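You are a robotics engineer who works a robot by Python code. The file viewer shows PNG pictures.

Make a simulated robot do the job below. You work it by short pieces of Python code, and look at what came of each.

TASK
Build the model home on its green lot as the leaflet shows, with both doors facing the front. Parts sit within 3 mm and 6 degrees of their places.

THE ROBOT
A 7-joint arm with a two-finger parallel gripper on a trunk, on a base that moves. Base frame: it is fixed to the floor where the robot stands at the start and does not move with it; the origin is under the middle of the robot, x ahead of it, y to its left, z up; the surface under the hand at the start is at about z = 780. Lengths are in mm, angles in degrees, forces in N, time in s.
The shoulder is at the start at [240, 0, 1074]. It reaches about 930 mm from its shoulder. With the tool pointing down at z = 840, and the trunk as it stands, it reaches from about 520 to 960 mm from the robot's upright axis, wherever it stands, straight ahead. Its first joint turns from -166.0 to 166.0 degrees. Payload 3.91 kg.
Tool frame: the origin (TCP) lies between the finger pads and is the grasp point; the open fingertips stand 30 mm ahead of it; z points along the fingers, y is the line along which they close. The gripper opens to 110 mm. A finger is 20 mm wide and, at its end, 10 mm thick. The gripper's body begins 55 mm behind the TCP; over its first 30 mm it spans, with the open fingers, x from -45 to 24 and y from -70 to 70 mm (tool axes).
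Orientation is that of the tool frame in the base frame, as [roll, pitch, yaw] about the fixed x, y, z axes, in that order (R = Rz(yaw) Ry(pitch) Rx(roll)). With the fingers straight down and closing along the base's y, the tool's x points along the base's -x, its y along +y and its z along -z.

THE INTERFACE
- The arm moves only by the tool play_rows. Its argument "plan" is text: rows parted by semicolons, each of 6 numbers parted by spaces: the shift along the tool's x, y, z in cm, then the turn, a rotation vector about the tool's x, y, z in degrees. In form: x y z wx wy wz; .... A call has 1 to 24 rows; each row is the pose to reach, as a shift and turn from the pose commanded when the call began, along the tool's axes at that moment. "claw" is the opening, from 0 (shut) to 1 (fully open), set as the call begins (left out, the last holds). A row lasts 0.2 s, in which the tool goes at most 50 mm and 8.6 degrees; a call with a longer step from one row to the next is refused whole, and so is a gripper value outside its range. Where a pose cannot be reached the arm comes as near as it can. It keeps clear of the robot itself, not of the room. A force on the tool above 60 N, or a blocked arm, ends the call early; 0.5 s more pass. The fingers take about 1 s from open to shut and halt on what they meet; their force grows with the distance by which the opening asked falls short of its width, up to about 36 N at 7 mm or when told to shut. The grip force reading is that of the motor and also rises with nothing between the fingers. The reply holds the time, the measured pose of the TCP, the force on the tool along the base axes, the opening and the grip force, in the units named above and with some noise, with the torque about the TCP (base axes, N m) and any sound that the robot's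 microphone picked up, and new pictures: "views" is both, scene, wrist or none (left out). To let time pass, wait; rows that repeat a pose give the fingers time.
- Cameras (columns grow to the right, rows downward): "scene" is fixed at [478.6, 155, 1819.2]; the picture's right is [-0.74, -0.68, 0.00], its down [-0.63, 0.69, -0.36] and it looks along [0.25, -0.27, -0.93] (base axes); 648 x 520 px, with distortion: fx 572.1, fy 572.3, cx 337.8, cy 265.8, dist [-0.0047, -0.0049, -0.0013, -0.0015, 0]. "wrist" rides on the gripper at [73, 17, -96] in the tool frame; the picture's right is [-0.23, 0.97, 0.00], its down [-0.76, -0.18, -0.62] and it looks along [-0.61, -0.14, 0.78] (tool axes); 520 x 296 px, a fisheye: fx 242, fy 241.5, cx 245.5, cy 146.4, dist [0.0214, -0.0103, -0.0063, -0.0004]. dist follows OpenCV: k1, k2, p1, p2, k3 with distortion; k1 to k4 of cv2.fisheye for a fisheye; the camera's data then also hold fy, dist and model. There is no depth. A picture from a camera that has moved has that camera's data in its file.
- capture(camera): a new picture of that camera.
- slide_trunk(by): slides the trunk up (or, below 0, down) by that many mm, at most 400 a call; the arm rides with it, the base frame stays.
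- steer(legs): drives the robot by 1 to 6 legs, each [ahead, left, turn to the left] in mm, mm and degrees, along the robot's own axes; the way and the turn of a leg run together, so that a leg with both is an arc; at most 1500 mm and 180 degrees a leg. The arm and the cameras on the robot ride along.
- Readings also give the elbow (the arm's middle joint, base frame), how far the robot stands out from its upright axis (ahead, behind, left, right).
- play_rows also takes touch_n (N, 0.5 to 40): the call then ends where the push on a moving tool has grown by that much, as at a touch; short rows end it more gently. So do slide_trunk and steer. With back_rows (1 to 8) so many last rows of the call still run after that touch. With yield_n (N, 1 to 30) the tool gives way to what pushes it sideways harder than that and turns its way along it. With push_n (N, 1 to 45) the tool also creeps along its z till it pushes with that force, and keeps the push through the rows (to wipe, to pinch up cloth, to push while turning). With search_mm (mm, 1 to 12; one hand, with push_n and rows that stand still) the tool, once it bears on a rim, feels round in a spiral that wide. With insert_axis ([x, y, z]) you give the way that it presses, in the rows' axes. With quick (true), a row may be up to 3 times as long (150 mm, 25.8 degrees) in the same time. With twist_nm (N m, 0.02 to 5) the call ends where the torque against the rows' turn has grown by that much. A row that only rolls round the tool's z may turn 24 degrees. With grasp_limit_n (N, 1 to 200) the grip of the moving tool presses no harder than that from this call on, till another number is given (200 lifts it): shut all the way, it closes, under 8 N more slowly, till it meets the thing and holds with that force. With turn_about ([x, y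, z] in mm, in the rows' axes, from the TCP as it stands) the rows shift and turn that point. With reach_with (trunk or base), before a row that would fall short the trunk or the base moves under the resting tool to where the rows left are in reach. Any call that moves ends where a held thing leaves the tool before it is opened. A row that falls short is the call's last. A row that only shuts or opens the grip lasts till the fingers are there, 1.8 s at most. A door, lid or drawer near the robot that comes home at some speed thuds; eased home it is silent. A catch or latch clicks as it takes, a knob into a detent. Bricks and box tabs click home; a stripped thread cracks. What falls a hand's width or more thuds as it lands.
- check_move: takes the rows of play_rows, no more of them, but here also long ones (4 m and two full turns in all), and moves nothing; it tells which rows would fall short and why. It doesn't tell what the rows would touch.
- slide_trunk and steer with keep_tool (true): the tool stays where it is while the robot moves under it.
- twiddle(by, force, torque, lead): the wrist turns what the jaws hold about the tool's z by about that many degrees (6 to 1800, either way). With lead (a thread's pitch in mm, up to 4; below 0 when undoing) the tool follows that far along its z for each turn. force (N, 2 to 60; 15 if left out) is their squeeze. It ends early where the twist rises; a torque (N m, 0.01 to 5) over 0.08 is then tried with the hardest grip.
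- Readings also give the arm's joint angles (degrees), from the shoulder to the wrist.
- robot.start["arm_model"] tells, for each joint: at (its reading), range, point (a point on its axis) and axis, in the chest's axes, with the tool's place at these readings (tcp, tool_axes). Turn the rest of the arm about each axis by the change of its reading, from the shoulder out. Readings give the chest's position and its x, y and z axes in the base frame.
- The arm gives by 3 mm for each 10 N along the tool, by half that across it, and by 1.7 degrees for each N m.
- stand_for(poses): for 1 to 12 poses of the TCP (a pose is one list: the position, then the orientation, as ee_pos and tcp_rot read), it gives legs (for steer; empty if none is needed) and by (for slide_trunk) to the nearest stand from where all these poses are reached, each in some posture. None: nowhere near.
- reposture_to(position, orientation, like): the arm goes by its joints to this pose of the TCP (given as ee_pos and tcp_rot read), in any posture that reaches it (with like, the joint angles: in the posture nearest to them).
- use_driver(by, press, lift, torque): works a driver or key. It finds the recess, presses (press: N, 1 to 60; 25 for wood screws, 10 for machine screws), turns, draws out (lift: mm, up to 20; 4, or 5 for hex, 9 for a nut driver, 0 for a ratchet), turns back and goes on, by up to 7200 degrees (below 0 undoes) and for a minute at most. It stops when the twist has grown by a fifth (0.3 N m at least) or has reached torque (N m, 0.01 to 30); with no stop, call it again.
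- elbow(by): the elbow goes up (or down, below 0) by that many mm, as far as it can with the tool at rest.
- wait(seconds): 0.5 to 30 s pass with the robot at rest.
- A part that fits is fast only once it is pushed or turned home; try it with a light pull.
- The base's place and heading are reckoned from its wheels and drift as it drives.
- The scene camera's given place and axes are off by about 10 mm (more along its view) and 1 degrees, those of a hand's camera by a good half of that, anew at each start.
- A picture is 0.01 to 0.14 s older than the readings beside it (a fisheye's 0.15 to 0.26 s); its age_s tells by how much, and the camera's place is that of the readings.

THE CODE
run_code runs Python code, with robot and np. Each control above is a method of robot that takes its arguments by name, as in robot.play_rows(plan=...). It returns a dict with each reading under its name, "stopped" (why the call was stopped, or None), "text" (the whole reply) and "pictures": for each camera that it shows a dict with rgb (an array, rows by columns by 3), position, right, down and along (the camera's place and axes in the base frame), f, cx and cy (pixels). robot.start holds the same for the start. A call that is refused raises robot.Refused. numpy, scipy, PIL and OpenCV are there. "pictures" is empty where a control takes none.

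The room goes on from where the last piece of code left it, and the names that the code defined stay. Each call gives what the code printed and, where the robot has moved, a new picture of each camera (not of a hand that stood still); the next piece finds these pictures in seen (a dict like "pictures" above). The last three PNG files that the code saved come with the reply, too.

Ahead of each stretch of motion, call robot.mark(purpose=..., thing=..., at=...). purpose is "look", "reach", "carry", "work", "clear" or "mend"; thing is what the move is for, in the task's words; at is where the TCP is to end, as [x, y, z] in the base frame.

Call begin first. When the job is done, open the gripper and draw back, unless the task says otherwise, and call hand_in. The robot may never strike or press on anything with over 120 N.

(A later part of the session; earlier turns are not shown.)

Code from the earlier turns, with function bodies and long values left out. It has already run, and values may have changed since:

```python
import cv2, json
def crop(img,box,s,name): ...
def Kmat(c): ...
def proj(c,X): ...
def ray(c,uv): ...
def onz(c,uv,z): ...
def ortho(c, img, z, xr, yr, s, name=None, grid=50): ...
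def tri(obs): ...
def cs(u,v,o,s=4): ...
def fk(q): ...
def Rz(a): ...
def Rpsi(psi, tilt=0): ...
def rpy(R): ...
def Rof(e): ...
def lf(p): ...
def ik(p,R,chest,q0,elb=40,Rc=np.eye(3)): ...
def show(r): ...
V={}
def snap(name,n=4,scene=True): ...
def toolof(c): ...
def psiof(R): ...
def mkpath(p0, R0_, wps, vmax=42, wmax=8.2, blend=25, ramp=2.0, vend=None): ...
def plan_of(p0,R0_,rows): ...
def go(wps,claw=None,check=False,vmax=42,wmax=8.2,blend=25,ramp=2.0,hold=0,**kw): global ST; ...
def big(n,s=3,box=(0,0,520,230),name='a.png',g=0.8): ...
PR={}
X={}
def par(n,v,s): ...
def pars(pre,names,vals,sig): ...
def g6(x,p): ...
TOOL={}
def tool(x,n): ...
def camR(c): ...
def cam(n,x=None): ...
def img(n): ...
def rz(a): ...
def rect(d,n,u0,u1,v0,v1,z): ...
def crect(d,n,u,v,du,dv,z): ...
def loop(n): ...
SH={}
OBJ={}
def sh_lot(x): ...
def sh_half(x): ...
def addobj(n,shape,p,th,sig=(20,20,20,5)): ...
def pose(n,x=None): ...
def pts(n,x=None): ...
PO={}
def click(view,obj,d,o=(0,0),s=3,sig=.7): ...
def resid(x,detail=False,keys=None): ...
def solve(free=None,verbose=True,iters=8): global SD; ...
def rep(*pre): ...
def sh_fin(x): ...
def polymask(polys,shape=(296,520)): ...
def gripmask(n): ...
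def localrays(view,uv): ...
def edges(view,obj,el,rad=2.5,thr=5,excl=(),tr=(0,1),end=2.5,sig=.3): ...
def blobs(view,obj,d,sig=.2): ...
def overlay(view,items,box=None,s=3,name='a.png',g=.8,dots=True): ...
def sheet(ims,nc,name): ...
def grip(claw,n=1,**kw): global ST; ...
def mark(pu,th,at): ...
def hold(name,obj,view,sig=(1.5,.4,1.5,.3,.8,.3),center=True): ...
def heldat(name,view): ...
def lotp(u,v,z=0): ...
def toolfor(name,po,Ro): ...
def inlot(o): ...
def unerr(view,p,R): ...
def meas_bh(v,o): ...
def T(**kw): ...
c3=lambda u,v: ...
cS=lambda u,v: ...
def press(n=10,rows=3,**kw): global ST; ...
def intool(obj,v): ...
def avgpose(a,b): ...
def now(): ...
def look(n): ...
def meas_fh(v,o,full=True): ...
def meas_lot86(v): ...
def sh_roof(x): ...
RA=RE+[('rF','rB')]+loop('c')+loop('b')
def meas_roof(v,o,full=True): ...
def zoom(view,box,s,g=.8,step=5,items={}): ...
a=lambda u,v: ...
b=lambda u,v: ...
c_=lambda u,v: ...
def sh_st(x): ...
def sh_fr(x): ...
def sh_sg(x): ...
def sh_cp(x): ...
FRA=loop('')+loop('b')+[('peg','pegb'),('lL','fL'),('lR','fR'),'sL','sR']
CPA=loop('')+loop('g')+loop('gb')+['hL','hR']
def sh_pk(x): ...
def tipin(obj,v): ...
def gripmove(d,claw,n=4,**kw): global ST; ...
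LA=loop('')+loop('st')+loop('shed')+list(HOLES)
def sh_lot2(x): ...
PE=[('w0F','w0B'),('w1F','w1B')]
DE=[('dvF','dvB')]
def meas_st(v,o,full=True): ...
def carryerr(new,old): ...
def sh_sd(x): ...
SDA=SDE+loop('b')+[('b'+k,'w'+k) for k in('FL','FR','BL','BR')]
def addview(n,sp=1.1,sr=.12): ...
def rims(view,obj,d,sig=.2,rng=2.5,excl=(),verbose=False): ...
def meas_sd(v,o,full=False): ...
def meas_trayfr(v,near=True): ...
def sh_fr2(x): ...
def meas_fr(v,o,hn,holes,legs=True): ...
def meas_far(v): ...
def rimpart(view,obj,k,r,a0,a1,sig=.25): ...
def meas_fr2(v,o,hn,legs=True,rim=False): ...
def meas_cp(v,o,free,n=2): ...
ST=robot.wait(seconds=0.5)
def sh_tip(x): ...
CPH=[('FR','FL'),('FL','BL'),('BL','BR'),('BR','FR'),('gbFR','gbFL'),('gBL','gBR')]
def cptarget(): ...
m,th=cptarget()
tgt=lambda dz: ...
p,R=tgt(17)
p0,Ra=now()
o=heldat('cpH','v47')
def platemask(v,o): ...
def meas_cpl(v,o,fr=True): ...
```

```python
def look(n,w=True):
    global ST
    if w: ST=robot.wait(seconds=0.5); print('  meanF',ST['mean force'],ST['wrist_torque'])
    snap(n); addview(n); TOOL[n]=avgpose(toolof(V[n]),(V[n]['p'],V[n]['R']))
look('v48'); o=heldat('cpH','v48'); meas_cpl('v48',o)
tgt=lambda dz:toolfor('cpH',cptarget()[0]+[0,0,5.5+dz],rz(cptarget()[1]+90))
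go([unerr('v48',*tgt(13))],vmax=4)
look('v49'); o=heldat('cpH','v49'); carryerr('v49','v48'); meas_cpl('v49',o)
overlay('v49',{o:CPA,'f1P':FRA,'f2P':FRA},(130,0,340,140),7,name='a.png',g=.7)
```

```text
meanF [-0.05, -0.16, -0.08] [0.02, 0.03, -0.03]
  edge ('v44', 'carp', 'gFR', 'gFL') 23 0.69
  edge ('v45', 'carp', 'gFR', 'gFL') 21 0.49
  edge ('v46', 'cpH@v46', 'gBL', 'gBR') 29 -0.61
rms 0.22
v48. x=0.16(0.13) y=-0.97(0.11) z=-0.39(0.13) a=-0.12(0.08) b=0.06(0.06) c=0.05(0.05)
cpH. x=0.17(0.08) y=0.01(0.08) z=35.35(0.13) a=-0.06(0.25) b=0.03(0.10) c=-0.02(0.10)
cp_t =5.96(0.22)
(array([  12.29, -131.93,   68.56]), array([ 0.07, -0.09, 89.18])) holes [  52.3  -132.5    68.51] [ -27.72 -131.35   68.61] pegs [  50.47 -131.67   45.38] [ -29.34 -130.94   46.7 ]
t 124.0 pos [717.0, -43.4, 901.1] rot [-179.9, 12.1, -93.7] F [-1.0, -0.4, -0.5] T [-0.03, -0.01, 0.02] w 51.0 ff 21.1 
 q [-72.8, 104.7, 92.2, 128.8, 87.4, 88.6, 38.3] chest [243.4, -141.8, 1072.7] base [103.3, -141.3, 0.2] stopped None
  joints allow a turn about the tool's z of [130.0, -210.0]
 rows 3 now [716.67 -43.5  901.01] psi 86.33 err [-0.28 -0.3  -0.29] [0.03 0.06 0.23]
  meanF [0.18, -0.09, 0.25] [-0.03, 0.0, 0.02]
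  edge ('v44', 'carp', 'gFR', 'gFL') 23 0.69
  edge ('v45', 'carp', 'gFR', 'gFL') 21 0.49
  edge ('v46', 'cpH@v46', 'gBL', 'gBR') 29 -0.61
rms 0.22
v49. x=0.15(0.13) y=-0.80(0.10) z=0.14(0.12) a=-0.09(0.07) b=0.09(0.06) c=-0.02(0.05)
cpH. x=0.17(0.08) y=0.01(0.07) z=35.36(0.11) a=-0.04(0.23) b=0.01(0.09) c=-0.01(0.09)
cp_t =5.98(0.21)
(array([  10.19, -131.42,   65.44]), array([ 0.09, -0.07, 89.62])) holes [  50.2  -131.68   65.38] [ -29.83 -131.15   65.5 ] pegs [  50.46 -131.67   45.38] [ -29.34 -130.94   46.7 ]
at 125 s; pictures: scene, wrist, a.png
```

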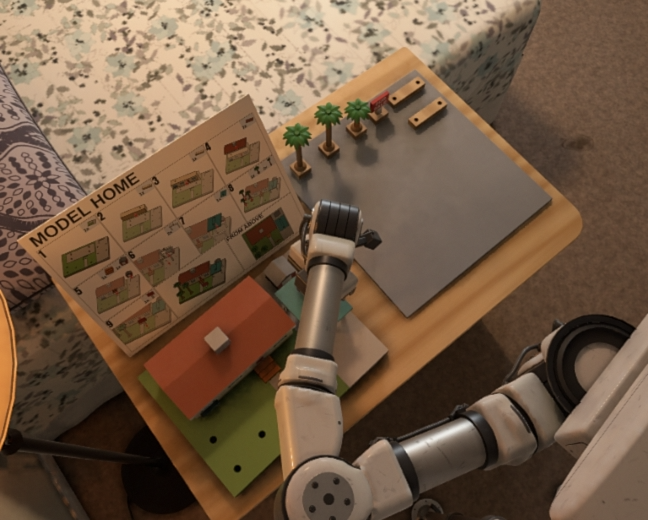

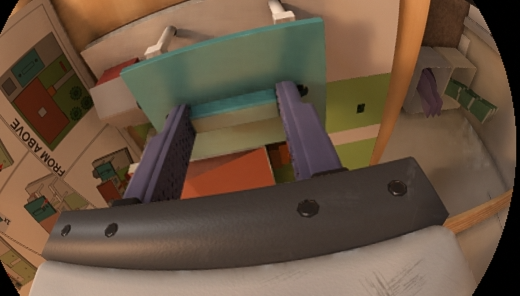

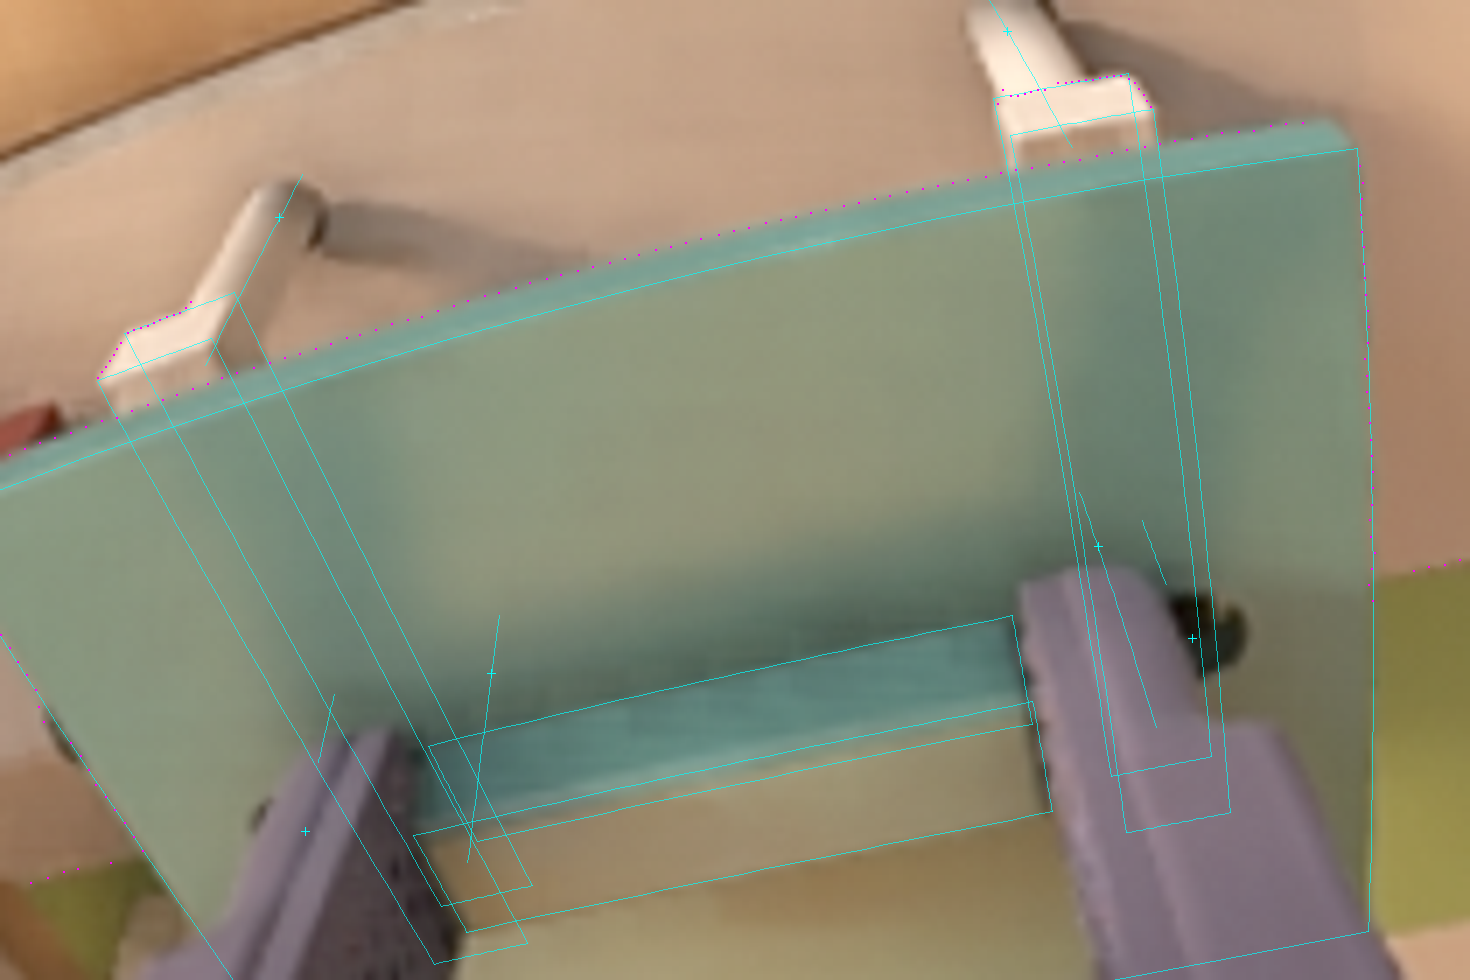

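```python
p0,Ra=now()
go([(p0+[.3,.1,-10.7],Ra)],vmax=3,touch_n=3)
look('v50'); o=heldat('cpH','v50'); carryerr('v50','v49'); meas_cpl('v50',o,False)
overlay('v50',{o:CPA,'f1P':FRA,'f2P':FRA},(130,0,340,140),7,name='a.png',g=.7)
```

```text
t 126.0 pos [718.0, -45.0, 890.7] rot [-179.9, 12.1, -93.7] F [-0.2, 0.9, -0.2] T [-0.02, -0.03, 0.01] w 51.0 ff 20.8 
 q [-72.3, 103.9, 93.8, 128.8, 89.0, 87.9, 37.8] chest [243.3, -141.8, 1072.7] base [103.3, -141.3, 0.2] stopped None
  joints allow a turn about the tool's z of [130.0, -210.0]
 rows 6 now [717.62 -44.8  890.44] psi 86.32 err [ 0.66 -1.4   0.13] [ 0.   -0.07 -0.01]
  meanF [-0.13, -0.2, -0.49] [0.01, -0.04, 0.02]
  edge ('v44', 'carp', 'gFR', 'gFL') 23 0.69
  edge ('v45', 'carp', 'gFR', 'gFL') 21 0.49
  edge ('v46', 'cpH@v46', 'gBL', 'gBR') 29 -0.61
rms 0.2
v50. x=-0.34(0.36) y=-0.38(0.30) z=-0.73(0.14) a=-0.10(0.08) b=0.09(0.10) c=-0.11(0.11)
cpH. x=0.17(0.07) y=-0.00(0.07) z=35.34(0.10) a=-0.05(0.21) b=0.03(0.09) c=-0.00(0.08)
cp_t =5.98(0.20)
(array([  10.79, -132.17,   54.1 ]), array([ 0.03, -0.05, 89.53])) holes [  50.8  -132.49   54.08] [ -29.22 -131.84   54.12] pegs [  50.46 -131.67   45.38] [ -29.34 -130.94   46.7 ]
at 127 s; pictures: scene, wrist, a.png
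```

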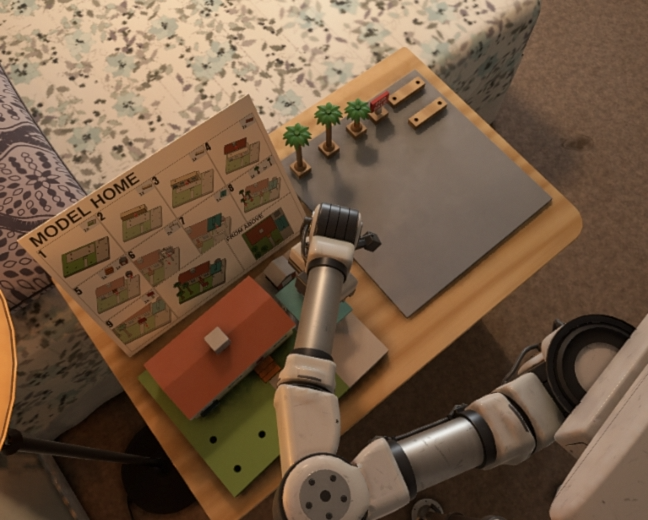

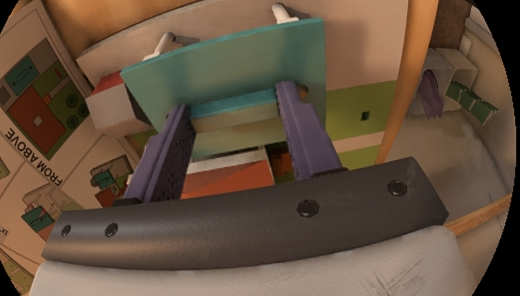

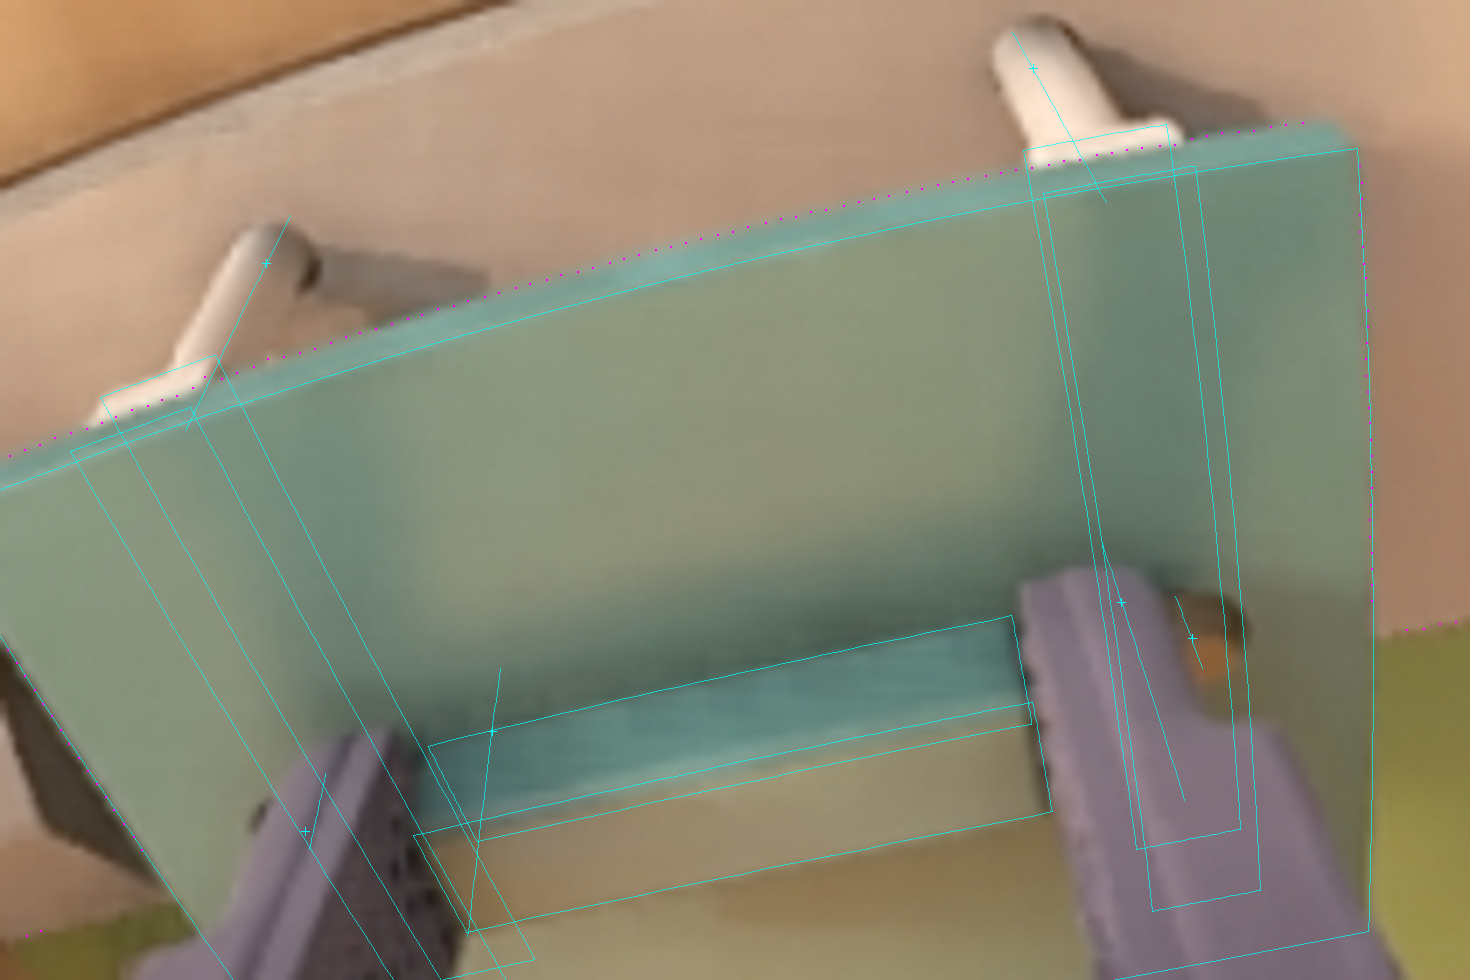

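```python
mark('clear','carport roof',now()[0]+[0,0,1])
gripmove([0,0,1],57/110,n=5)
look('v51',False); q,Q=pose(o); addobj('cpP','cp',q-[0,0,2],X['lot.t']+89.5); carryerr('v51','v50')
for it in range(2):
    ex=platemask('v51','cpP'); edges('v51','lot',DE+PE+loop('sg'),rad=2.5,excl=ex,end=1.2); edges('v51','lot',[('FR','FL')],tr=(0,.6)); edges('v51','lot',[('BR','BL')],tr=(0,.08)); edges('v51','sdP',[('rB','eBR')],excl=ex)
    edges('v51','cpP',[('FL','BL'),('BL','BR'),('BR','FR'),('bFR','bFL')],rad=2.5,thr=4); solve(['v51.','cpP.'],iters=3)
print(inlot('cpP'))
sheet([zoom('v21',(45,55,135,145),8.5),zoom('v22',(0,140,90,230),8.5),zoom('v2',(10,105,70,165),12.7),zoom('S:v51',(338,92,378,132),19)],2,'a.png')
```

```text
t 127.6 pos [716.3, -43.1, 891.1] rot [-179.9, 12.1, -93.7] F [0.0, 0.0, 1.3] T [0.03, -0.01, -0.01] w 57.1 ff 0.0 
 q [-72.5, 104.0, 93.6, 129.0, 88.8, 88.0, 37.7] chest [243.3, -141.9, 1072.7] base [103.3, -141.3, 0.2] stopped None
  mean force [0.12, -0.12, -0.16]
  joints allow a turn about the tool's z of [130.0, -210.0]
rms 0.17
rms 0.17
(array([   9.48, -132.36,   52.43]), array([ 0.  ,  0.  , 89.64]))
at 128 s; pictures: scene, wrist, a.png
```

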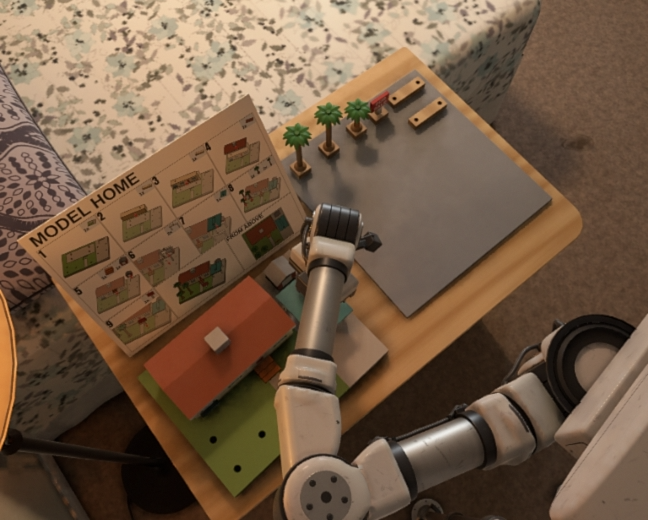

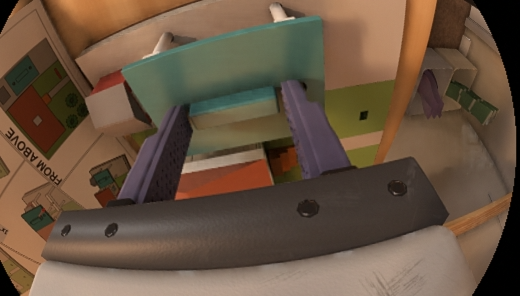

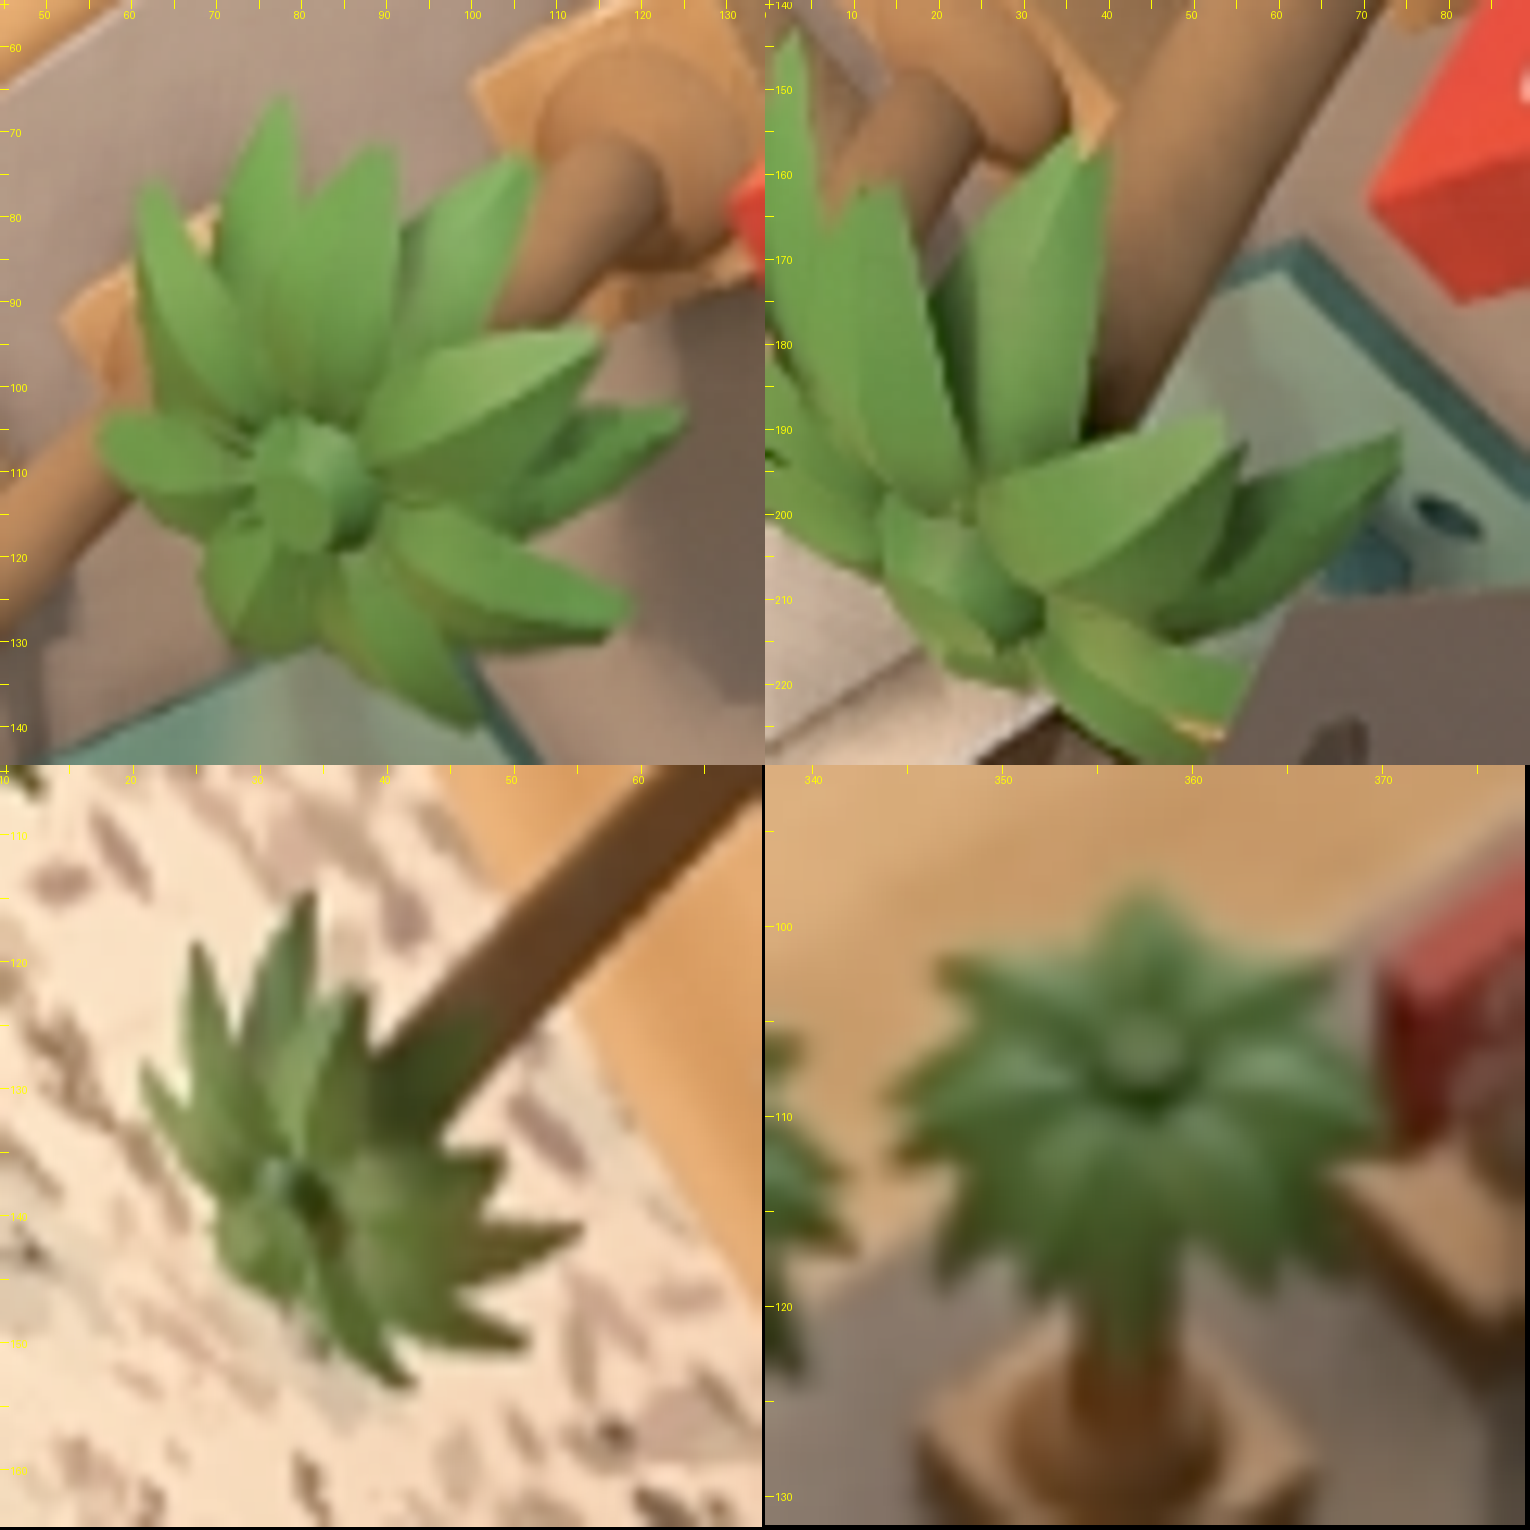

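```python
pars('pm_','r1 z1 r2 z2 hS hT rt rc hc',[30,-13,27,-24,70.5,115.5,6,12,6],[5,6,5,6,3,3,1,2,3])
def mk_pm(hk):
    def sh(x):
        g=lambda k:x['pm_'+k]; h=g(hk); d={'top':(0,0,h),'base':(0,0,0),'tip':(0,0,-15),'col':(0,0,g('hc'))}
        for i in range(7):
            a=-i*2*np.pi/7; d['u%d'%i]=(g('r1')*np.cos(a),g('r1')*np.sin(a),h+g('z1')); a-=np.pi/7; d['l%d'%i]=(g('r2')*np.cos(a),g('r2')*np.sin(a),h+g('z2'))
        for i in range(12):
            a=i*np.pi/6; d['c%d'%i]=(g('rc')*np.cos(a),g('rc')*np.sin(a),0); d['k%d'%i]=(g('rt')*np.cos(a),g('rt')*np.sin(a),g('hc'))
        return d
    return sh
SH['pmS']=mk_pm('hS'); SH['pmT']=mk_pm('hT')
addobj('pS','pmS',[932,-384,801],13,(5,5,.5,20)); addobj('pA','pmT',[953.8,-238.4,801],13,(5,5,.5,20)); addobj('pB','pmT',[944.4,-313.6,801],13,(5,5,.5,20))
click('v21','pS',{'u0':(152,182),'u1':(378,148),'u2':(602,338),'u3':(633,608),'u4':(475,728),'u6':(100,432),'l0':(285,93),'l1':(528,155),'l2':(686,417),'top':(295,497)},(45,55),8.5,1)
click('S:v51','pS',{k:(u-765,v-765) for k,(u,v) in {'u1':(1147,880),'u2':(1335,960),'u3':(1385,1135),'u4':(1270,1295),'u5':(1035,1300),'u6':(885,1110),'u0':(935,960),'l4':(1135,1375),'l5':(935,1290),'top':(1145,1048)}.items()},(338,92),19,.5)
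click('S:v51','pA',{'top':(109,372)},(270,40),4,.5); click('S:v51','pB',{'top':(235,287)},(270,40),4,.5); click('v2','pA',{'top':(275,1205-765)},(10,105),12.7)
click('v43','pA',{'col':(858,492)},sig=1.5); click('v43','pB',{'col':(622,535)},sig=1.5)
solve(['pm_','pS.','pA.','pB.']); rep('pm_','pS.','pA.','pB.')
PMA=[('base','top'),('base','tip')]+['u%d'%i for i in range(7)]+['l%d'%i for i in range(7)]+[(k+str(i),k+str((i+1)%12)) for i in range(12) for k in'ck']
PL={'pS':PMA,'pA':PMA,'pB':PMA}
sheet([zoom('v21',(45,45,145,145),7.5,items=PL),zoom('v22',(0,80,150,230),5,items=PL),zoom('v43',(180,120,320,205),5.4,items=PL),zoom('S:v51',(278,92,378,182),7.5,items=PL)],2,'a.png')
```

```text
pt ('v21', 'pS', 'l1') [2.42 1.08]
  pt ('S:v51', 'pS', 'u6') [0.13 2.05]
rms 0.72
pm_ r1=27.62(0.27) z1=-8.63(0.85) r2=27.85(0.52) z2=-17.13(1.10) hS=69.28(0.91) hT=117.13(1.25) rt=6.00(1.00) rc=12.00(2.00) hc=5.46(1.32)
pS. x=934.79(0.21) y=-386.70(0.26) z=800.97(0.49) t=6.06(0.51)
pA. x=953.72(1.19) y=-238.69(0.65) z=800.99(0.49) t=13.00(20.00)
pB. x=944.07(1.18) y=-312.67(1.07) z=801.04(0.49) t=13.00(20.00)
at 128 s; pictures: a.png
```

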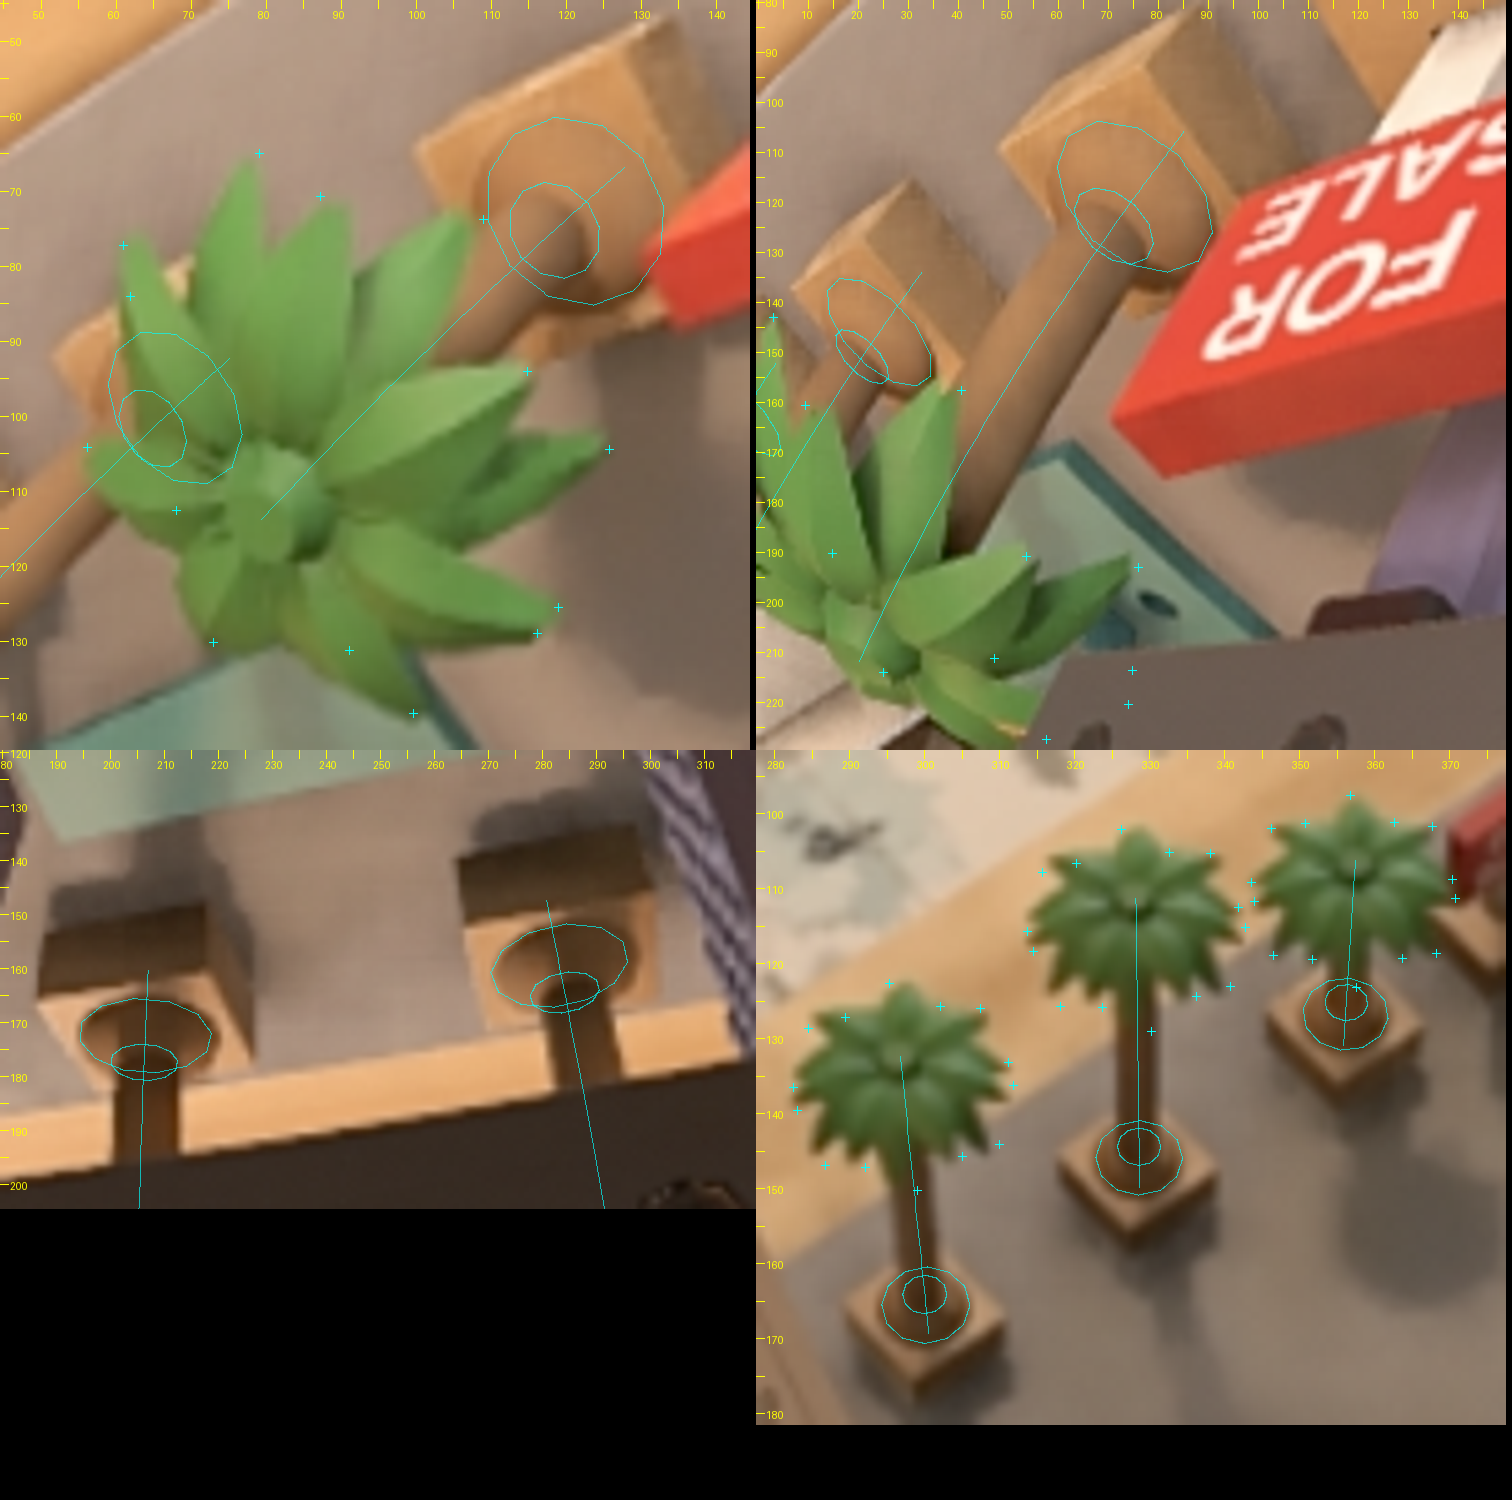

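```python
ch=np.array([243.5,-141,1073.5])
def pgrip(base,h,psi,th,d=9):
    R=Rpsi(psi,th); return np.array(base)+[0,0,h]-R@[0,0,31-d],R
def tryik(n,p,R,psi,elbs=(60,0,-60)):
    w=p-R@[0,0,205]; a=np.degrees(np.arctan2(w[1]-ch[1],w[0]-ch[0]-100))
    for e in elbs:
        q,err=ik(p,R,ch,np.array([-a-45,95,100,100,130,60,151-psi+(a-45+28)]),e); print(n,psi,'elb',(fk(q)[2][3]+ch).round(0),'wr',w.round(0),q.round(0),round(err,1))
for psi in(-30,-7): tryik('pA',*pgrip(pose('pA')[0],45,psi,50),psi); tryik('pS',*pgrip(pose('pS')[0],19,psi,57),psi)
for psi in(0,25,50,75): tryik('p1',*pgrip(pts('lot')['p1'],45,psi,50),psi); tryik('p2',*pgrip(pts('lot')['p2'],19,psi,57),psi)
```

```text
pA -30 elb [ 597.  110. 1134.] wr [ 803. -152.  992.] [-50. 102. 111. 111. 134.  29. 117.] 0.0
pA -30 elb [ 587.  127. 1074.] wr [ 803. -152.  992.] [-53.  91. 103. 111. 130.  37. 130.] 0.0
pA -30 elb [ 576.  129. 1014.] wr [ 803. -152.  992.] [-55.  81.  96. 111. 130.  45. 140.] 0.0
pS -30 elb [ 671.    0. 1134.] wr [ 770. -292.  944.] [-28. 102. 120. 110. 163.  40.  78.] 0.0
pS -30 elb [ 663.   29. 1074.] wr [ 770. -292.  944.] [-33.  92. 111. 110. 159.  44.  94.] 0.0
pS -30 elb [ 650.   42. 1014.] wr [ 770. -292.  944.] [-36.  82. 104. 110. 157.  48. 108.] 0.0
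pA -7 elb [ 626.   77. 1134.] wr [ 781. -217.  992.] [-43. 102. 111. 114. 144.  54.  89.] 0.0
pA -7 elb [ 618.   95. 1074.] wr [ 781. -217.  992.] [-46.  91. 103. 114. 145.  60.  99.] 0.0
pA -7 elb [ 607.   99. 1014.] wr [ 781. -217.  992.] [-48.  81.  97. 114. 147.  66. 109.] 0.0
pS -7 elb [ 691.  -61. 1134.] wr [ 746. -363.  944.] [-18. 102. 120. 109. 152.  65.  67.] 0.0
pS -7 elb [ 688.  -31. 1074.] wr [ 746. -363.  944.] [-23.  92. 111. 109. 156.  70.  78.] 0.0
pS -7 elb [ 677.  -15. 1014.] wr [ 746. -363.  944.] [-26.  82. 104. 109. 161.  74.  88.] 0.0
p1 0 elb [ 183.  178. 1134.] wr [509. 245. 992.] [-122.  102.  110.  119.   75.   17.  197.] 0.0
p1 0 elb [ 164.  173. 1074.] wr [509. 245. 992.] [-125.   91.  104.  119.   86.   28.  193.] 0.0
p1 0 elb [ 158.  163. 1014.] wr [509. 245. 992.] [-127.   81.   98.  119.   92.   38.  192.] 0.0
p2 0 elb [ 137.  150. 1134.] wr [429. 249. 944.] [-130.  102.  119.  120.   16.   10.  265.] 0.0
p2 0 elb [ 111.  136. 1074.] wr [429. 249. 944.] [-135.   92.  112.  120.   59.   18.  227.] 0.0
p2 0 elb [  99.  118. 1014.] wr [429. 249. 944.] [-139.   82.  106.  120.   75.   28.  216.] 0.0
p1 25 elb [ 193.  182. 1134.] wr [526. 171. 992.] [-120.  102.  110.  130.  144.   33.  112.] 0.0
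p1 25 elb [ 173.  178. 1074.] wr [526. 171. 992.] [-123.   91.  105.  130.  138.   39.  126.] 0.0
p1 25 elb [ 165.  168. 1014.] wr [526. 171. 992.] [-126.   81.  100.  130.  135.   47.  137.] 0.0
p2 25 elb [ 139.  151. 1134.] wr [447. 168. 944.] [-130.  102.  121.  133.  179.   24.   88.] 0.0
p2 25 elb [ 111.  136. 1074.] wr [447. 168. 944.] [-135.   92.  115.  133.  160.   26.  114.] 0.0
p2 25 elb [  96.  116. 1014.] wr [447. 168. 944.] [-139.   82.  110.  133.  147.   31.  135.] 0.0
p1 50 elb [ 252.  204. 1134.] wr [572. 112. 992.] [-110.  102.  110.  133.  151.   62.   83.] 0.0
p1 50 elb [ 231.  203. 1074.] wr [572. 112. 992.] [-114.   91.  105.  133.  151.   67.   93.] 0.0
p1 50 elb [ 220.  194. 1014.] wr [572. 112. 992.] [-116.   81.  101.  133.  152.   72.  103.] 0.0
p2 50 elb [ 200.  186. 1134.] wr [497. 103. 944.] [-118.  103.  122.  139.  174.   60.   71.] 0.0
p2 50 elb [ 167.  175. 1074.] wr [497. 103. 944.] [-124.   93.  117.  139.  172.   62.   85.] 0.0
p2 50 elb [ 146.  156. 1014.] wr [497. 103. 944.] [-129.   83.  113.  139.  170.   63.   97.] 0.0
p1 75 elb [ 336.  216. 1134.] wr [638.  77. 992.] [-97. 102. 110. 129. 141.  87.  63.] 0.0
p1 75 elb [ 316.  220. 1074.] wr [638.  77. 992.] [-100.   91.  105.  129.  146.   93.   71.] 0.0
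p1 75 elb [ 304.  214. 1014.] wr [638.  77. 992.] [-102.   81.  100.  129.  152.   98.   80.] 0.0
p2 75 elb [ 300.  213. 1134.] wr [570.  65. 944.] [-102.  102.  121.  137.  157.   89.   54.] 0.0
p2 75 elb [ 266.  212. 1074.] wr [570.  65. 944.] [-107.   92.  116.  137.  161.   93.   65.] 0.0
p2 75 elb [ 242.  201. 1014.] wr [570.  65. 944.] [-112.   82.  112.  137.  166.   96.   75.] 0.0
at 128 s; pictures: none, as the robot has not moved
```

```python
p0,Ra=now()
tg,Rg=pgrip(pose('pB')[0],50,-7,50); hv=tg-Rg@[0,0,40]
wp=[(p0+[0,-5,35],Ra),(hv-Rg@[0,0,40],Rg),(hv,Rg)]
go(wp,check=True,blend=20)
mark('reach','first tall palm',tg)
go(wp,blend=20,claw=32/110,ramp=3)
look('v52')
overlay('v52',PL,name='a.png')
zoom('S:v52',(240,235,380,375),7,items={'cpP':loop('')}).save('b.png')
```

```text
16 every row is in reach
t 131.5 pos [897.9, -306.1, 892.2] rot [-179.9, 50.0, 172.9] F [0.4, -0.2, -1.2] T [0.01, -0.02, 0.02] w 33.0 ff 0.0 
 q [-36.0, 103.7, 106.6, 119.0, 140.1, 63.8, 83.8] chest [244.3, -141.6, 1073.8] base [103.3, -141.3, 0.2] stopped None
  joints allow a turn about the tool's z of [100.0, -300.0]
 rows 17 now [ 897.78 -306.55  891.94] psi -7.21 err [0.85 0.33 1.05] [-0.06 -0.04 -0.21]
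  meanF [-0.36, -0.25, 0.03] [-0.01, 0.03, 0.02]
at 132 s; pictures: scene, wrist, a.png, b.png
```

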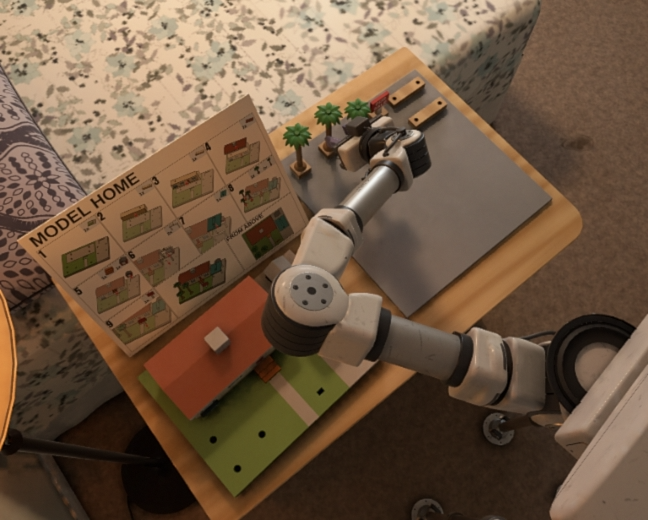

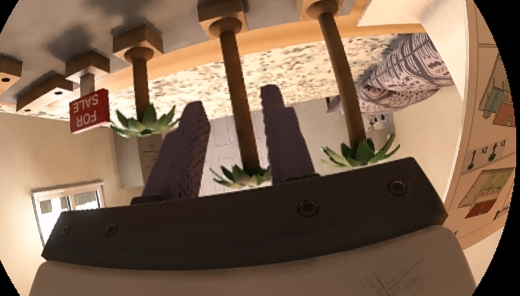

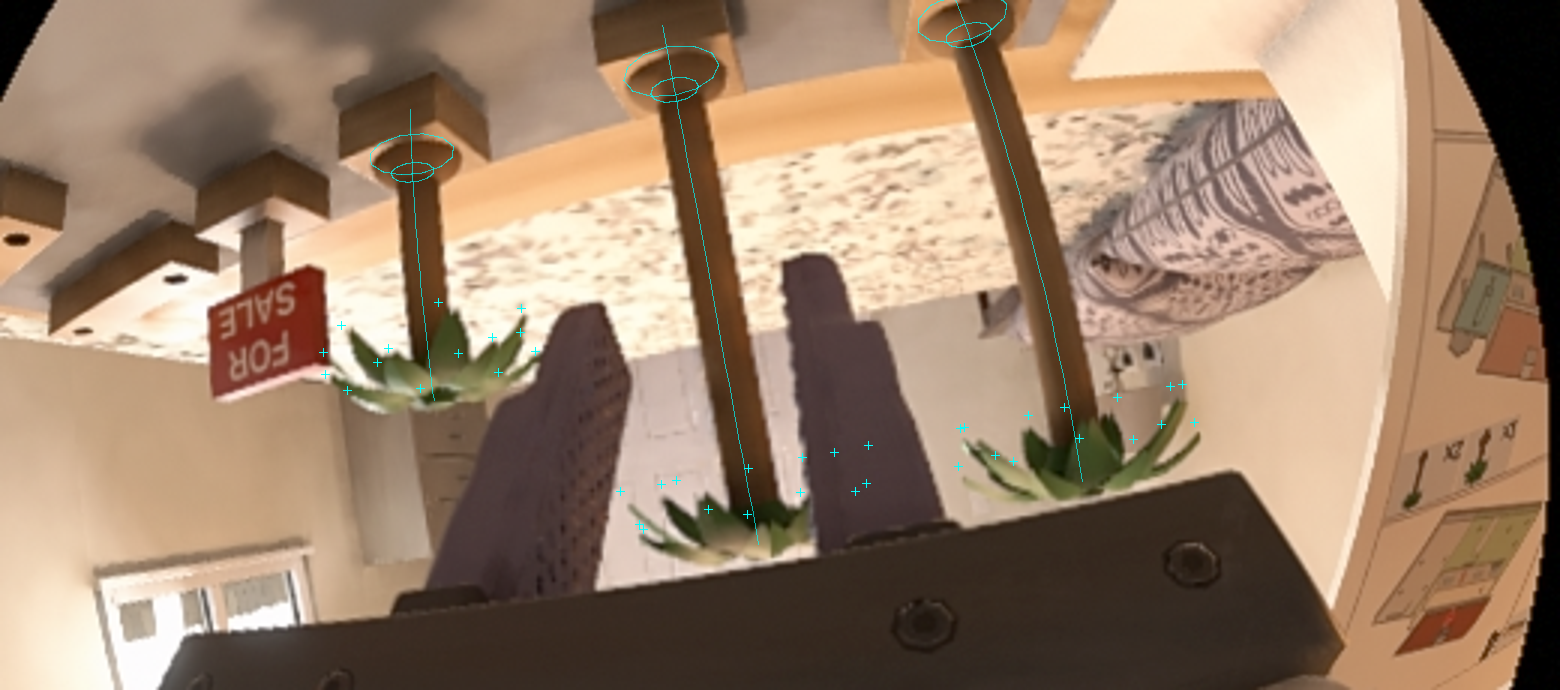

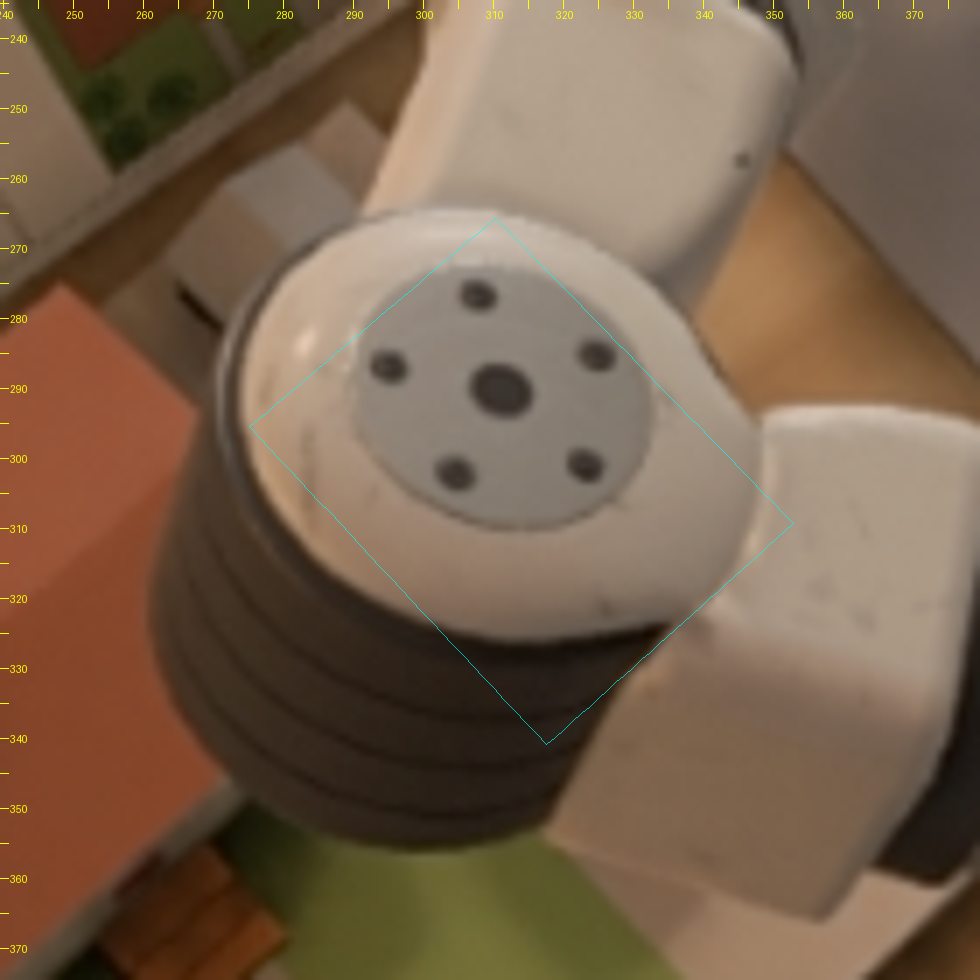

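```python
par('pm_rp',5,1)
def mk_cyl(z1):
    def sh(x):
        r=x['pm_rt']; rp=x['pm_rp']; return {'a0':(.25,r,8),'a1':(.25,r,z1),'c0':(.25,-r,8),'c1':(.25,-r,z1),'eL':(1,x['pm_rc'],.5),'eR':(1,-x['pm_rc'],.5),'eN':(x['pm_rc'],0,0),
          'pa0':(.2,rp,-13),'pa1':(.2,rp,-4),'pc0':(.2,-rp,-13),'pc1':(.2,-rp,-4)}
    return sh
SH['cylT']=mk_cyl(92); SH['cylS']=mk_cyl(46)
def sil(obj,view):
    def fn(x):
        p,R=pose(obj,x); z=R[:,2]; d=cam(view,x)['position']-p; d=d-z*(d@z); d/=np.linalg.norm(d); return p,np.array([d,[z[1]*d[2]-z[2]*d[1],z[2]*d[0]-z[0]*d[2],z[0]*d[1]-z[1]*d[0]],z]).T
    n=obj+'~'+view; OBJ[n]=dict(shape='cylT' if OBJ[obj]['shape']=='pmT' else 'cylS',fn=fn); return n
TE=[('a0','a1'),('c0','c1')]
for k in [k for k in PO if k[0]=='v21' and k[1]=='pS']: PO[k]=(PO[k][0],3)
def meas_palms(v,ps,free=()):
    for it in range(3):
        r=[4,2.5,1.7][it]
        for p in ps: edges(v,sil(p,v),TE,rad=r)
        edges(v,'sign',[('FR','bFR'),('bFR','bFL')],rad=r)
        solve([v+'.']+list(free),verbose=it==2,iters=3)
    rep(v+'.',*free)
for p in PL: edges('S:v51',sil(p,'S:v51'),TE,rad=1.5,tr=(.1,.6))
for v in('v22','v23'): edges(v,sil('pS',v),TE,rad=3,tr=(.1,.7))
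meas_palms('v52',list(PL),['pA.','pB.','pS.','pm_rt'])
print(tipin('pB','v52'))
tg,Rg=pgrip(pose('pB')[0],50,-7,50)
go([unerr('v52',tg,Rg)],vmax=14)
look('v53'); meas_palms('v53',list(PL))
def axis_in_tool(obj,v):
    p,R=tool(X,v); q,Q=pose(obj); b=R.T@(q-p); a=R.T@Q[:,2]; t=-b[0]/a[0]; print('crosses x=0 at',b+a*t,'h %.1f'%t,'axis',a); return b+a*t
axis_in_tool('pB','v53')
overlay('v53',PL,name='a.png')
```

```text
pt ('S:v51', 'pS', 'u6') [0.21 1.96]
rms 0.25
v52. x=-1.45(0.53) y=-0.39(0.38) z=-0.65(0.33) a=0.01(0.09) b=0.04(0.12) c=-0.09(0.17)
pA. x=954.53(0.51) y=-238.32(0.38) z=800.86(0.44) t=13.00(20.00)
pB. x=944.64(0.51) y=-312.78(0.40) z=800.96(0.47) t=13.00(20.00)
pS. x=934.55(0.08) y=-386.77(0.27) z=801.07(0.36) t=5.50(0.74)
pm_rt =5.85(0.04)
[-24.17   8.33  70.91]
t 133.5 pos [927.4, -310.0, 867.5] rot [180.0, 50.0, 173.4] F [0.0, -0.1, -0.1] T [0.0, 0.0, 0.01] w 33.0 ff 0.1 
 q [-33.0, 100.8, 109.2, 112.1, 141.9, 61.2, 84.9] chest [244.3, -141.7, 1073.8] base [103.3, -141.3, 0.2] stopped None
  joints allow a turn about the tool's z of [110.0, -300.0]
 rows 5 now [ 927.23 -310.5   867.78] psi -6.57 err [-2.13 -0.16  2.03] [-0.05  0.01  0.34]
  meanF [-0.12, 0.04, -0.01] [0.01, 0.01, -0.03]
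rms 0.14
v53. x=0.48(0.12) y=-0.72(0.07) z=-0.84(0.26) a=0.04(0.08) b=0.03(0.11) c=-0.19(0.07)
crosses x=0 at [ 0.    0.29 21.93] h 51.8 axis [-0.77 -0.   -0.64]
at 134 s; pictures: scene, wrist, a.png
```

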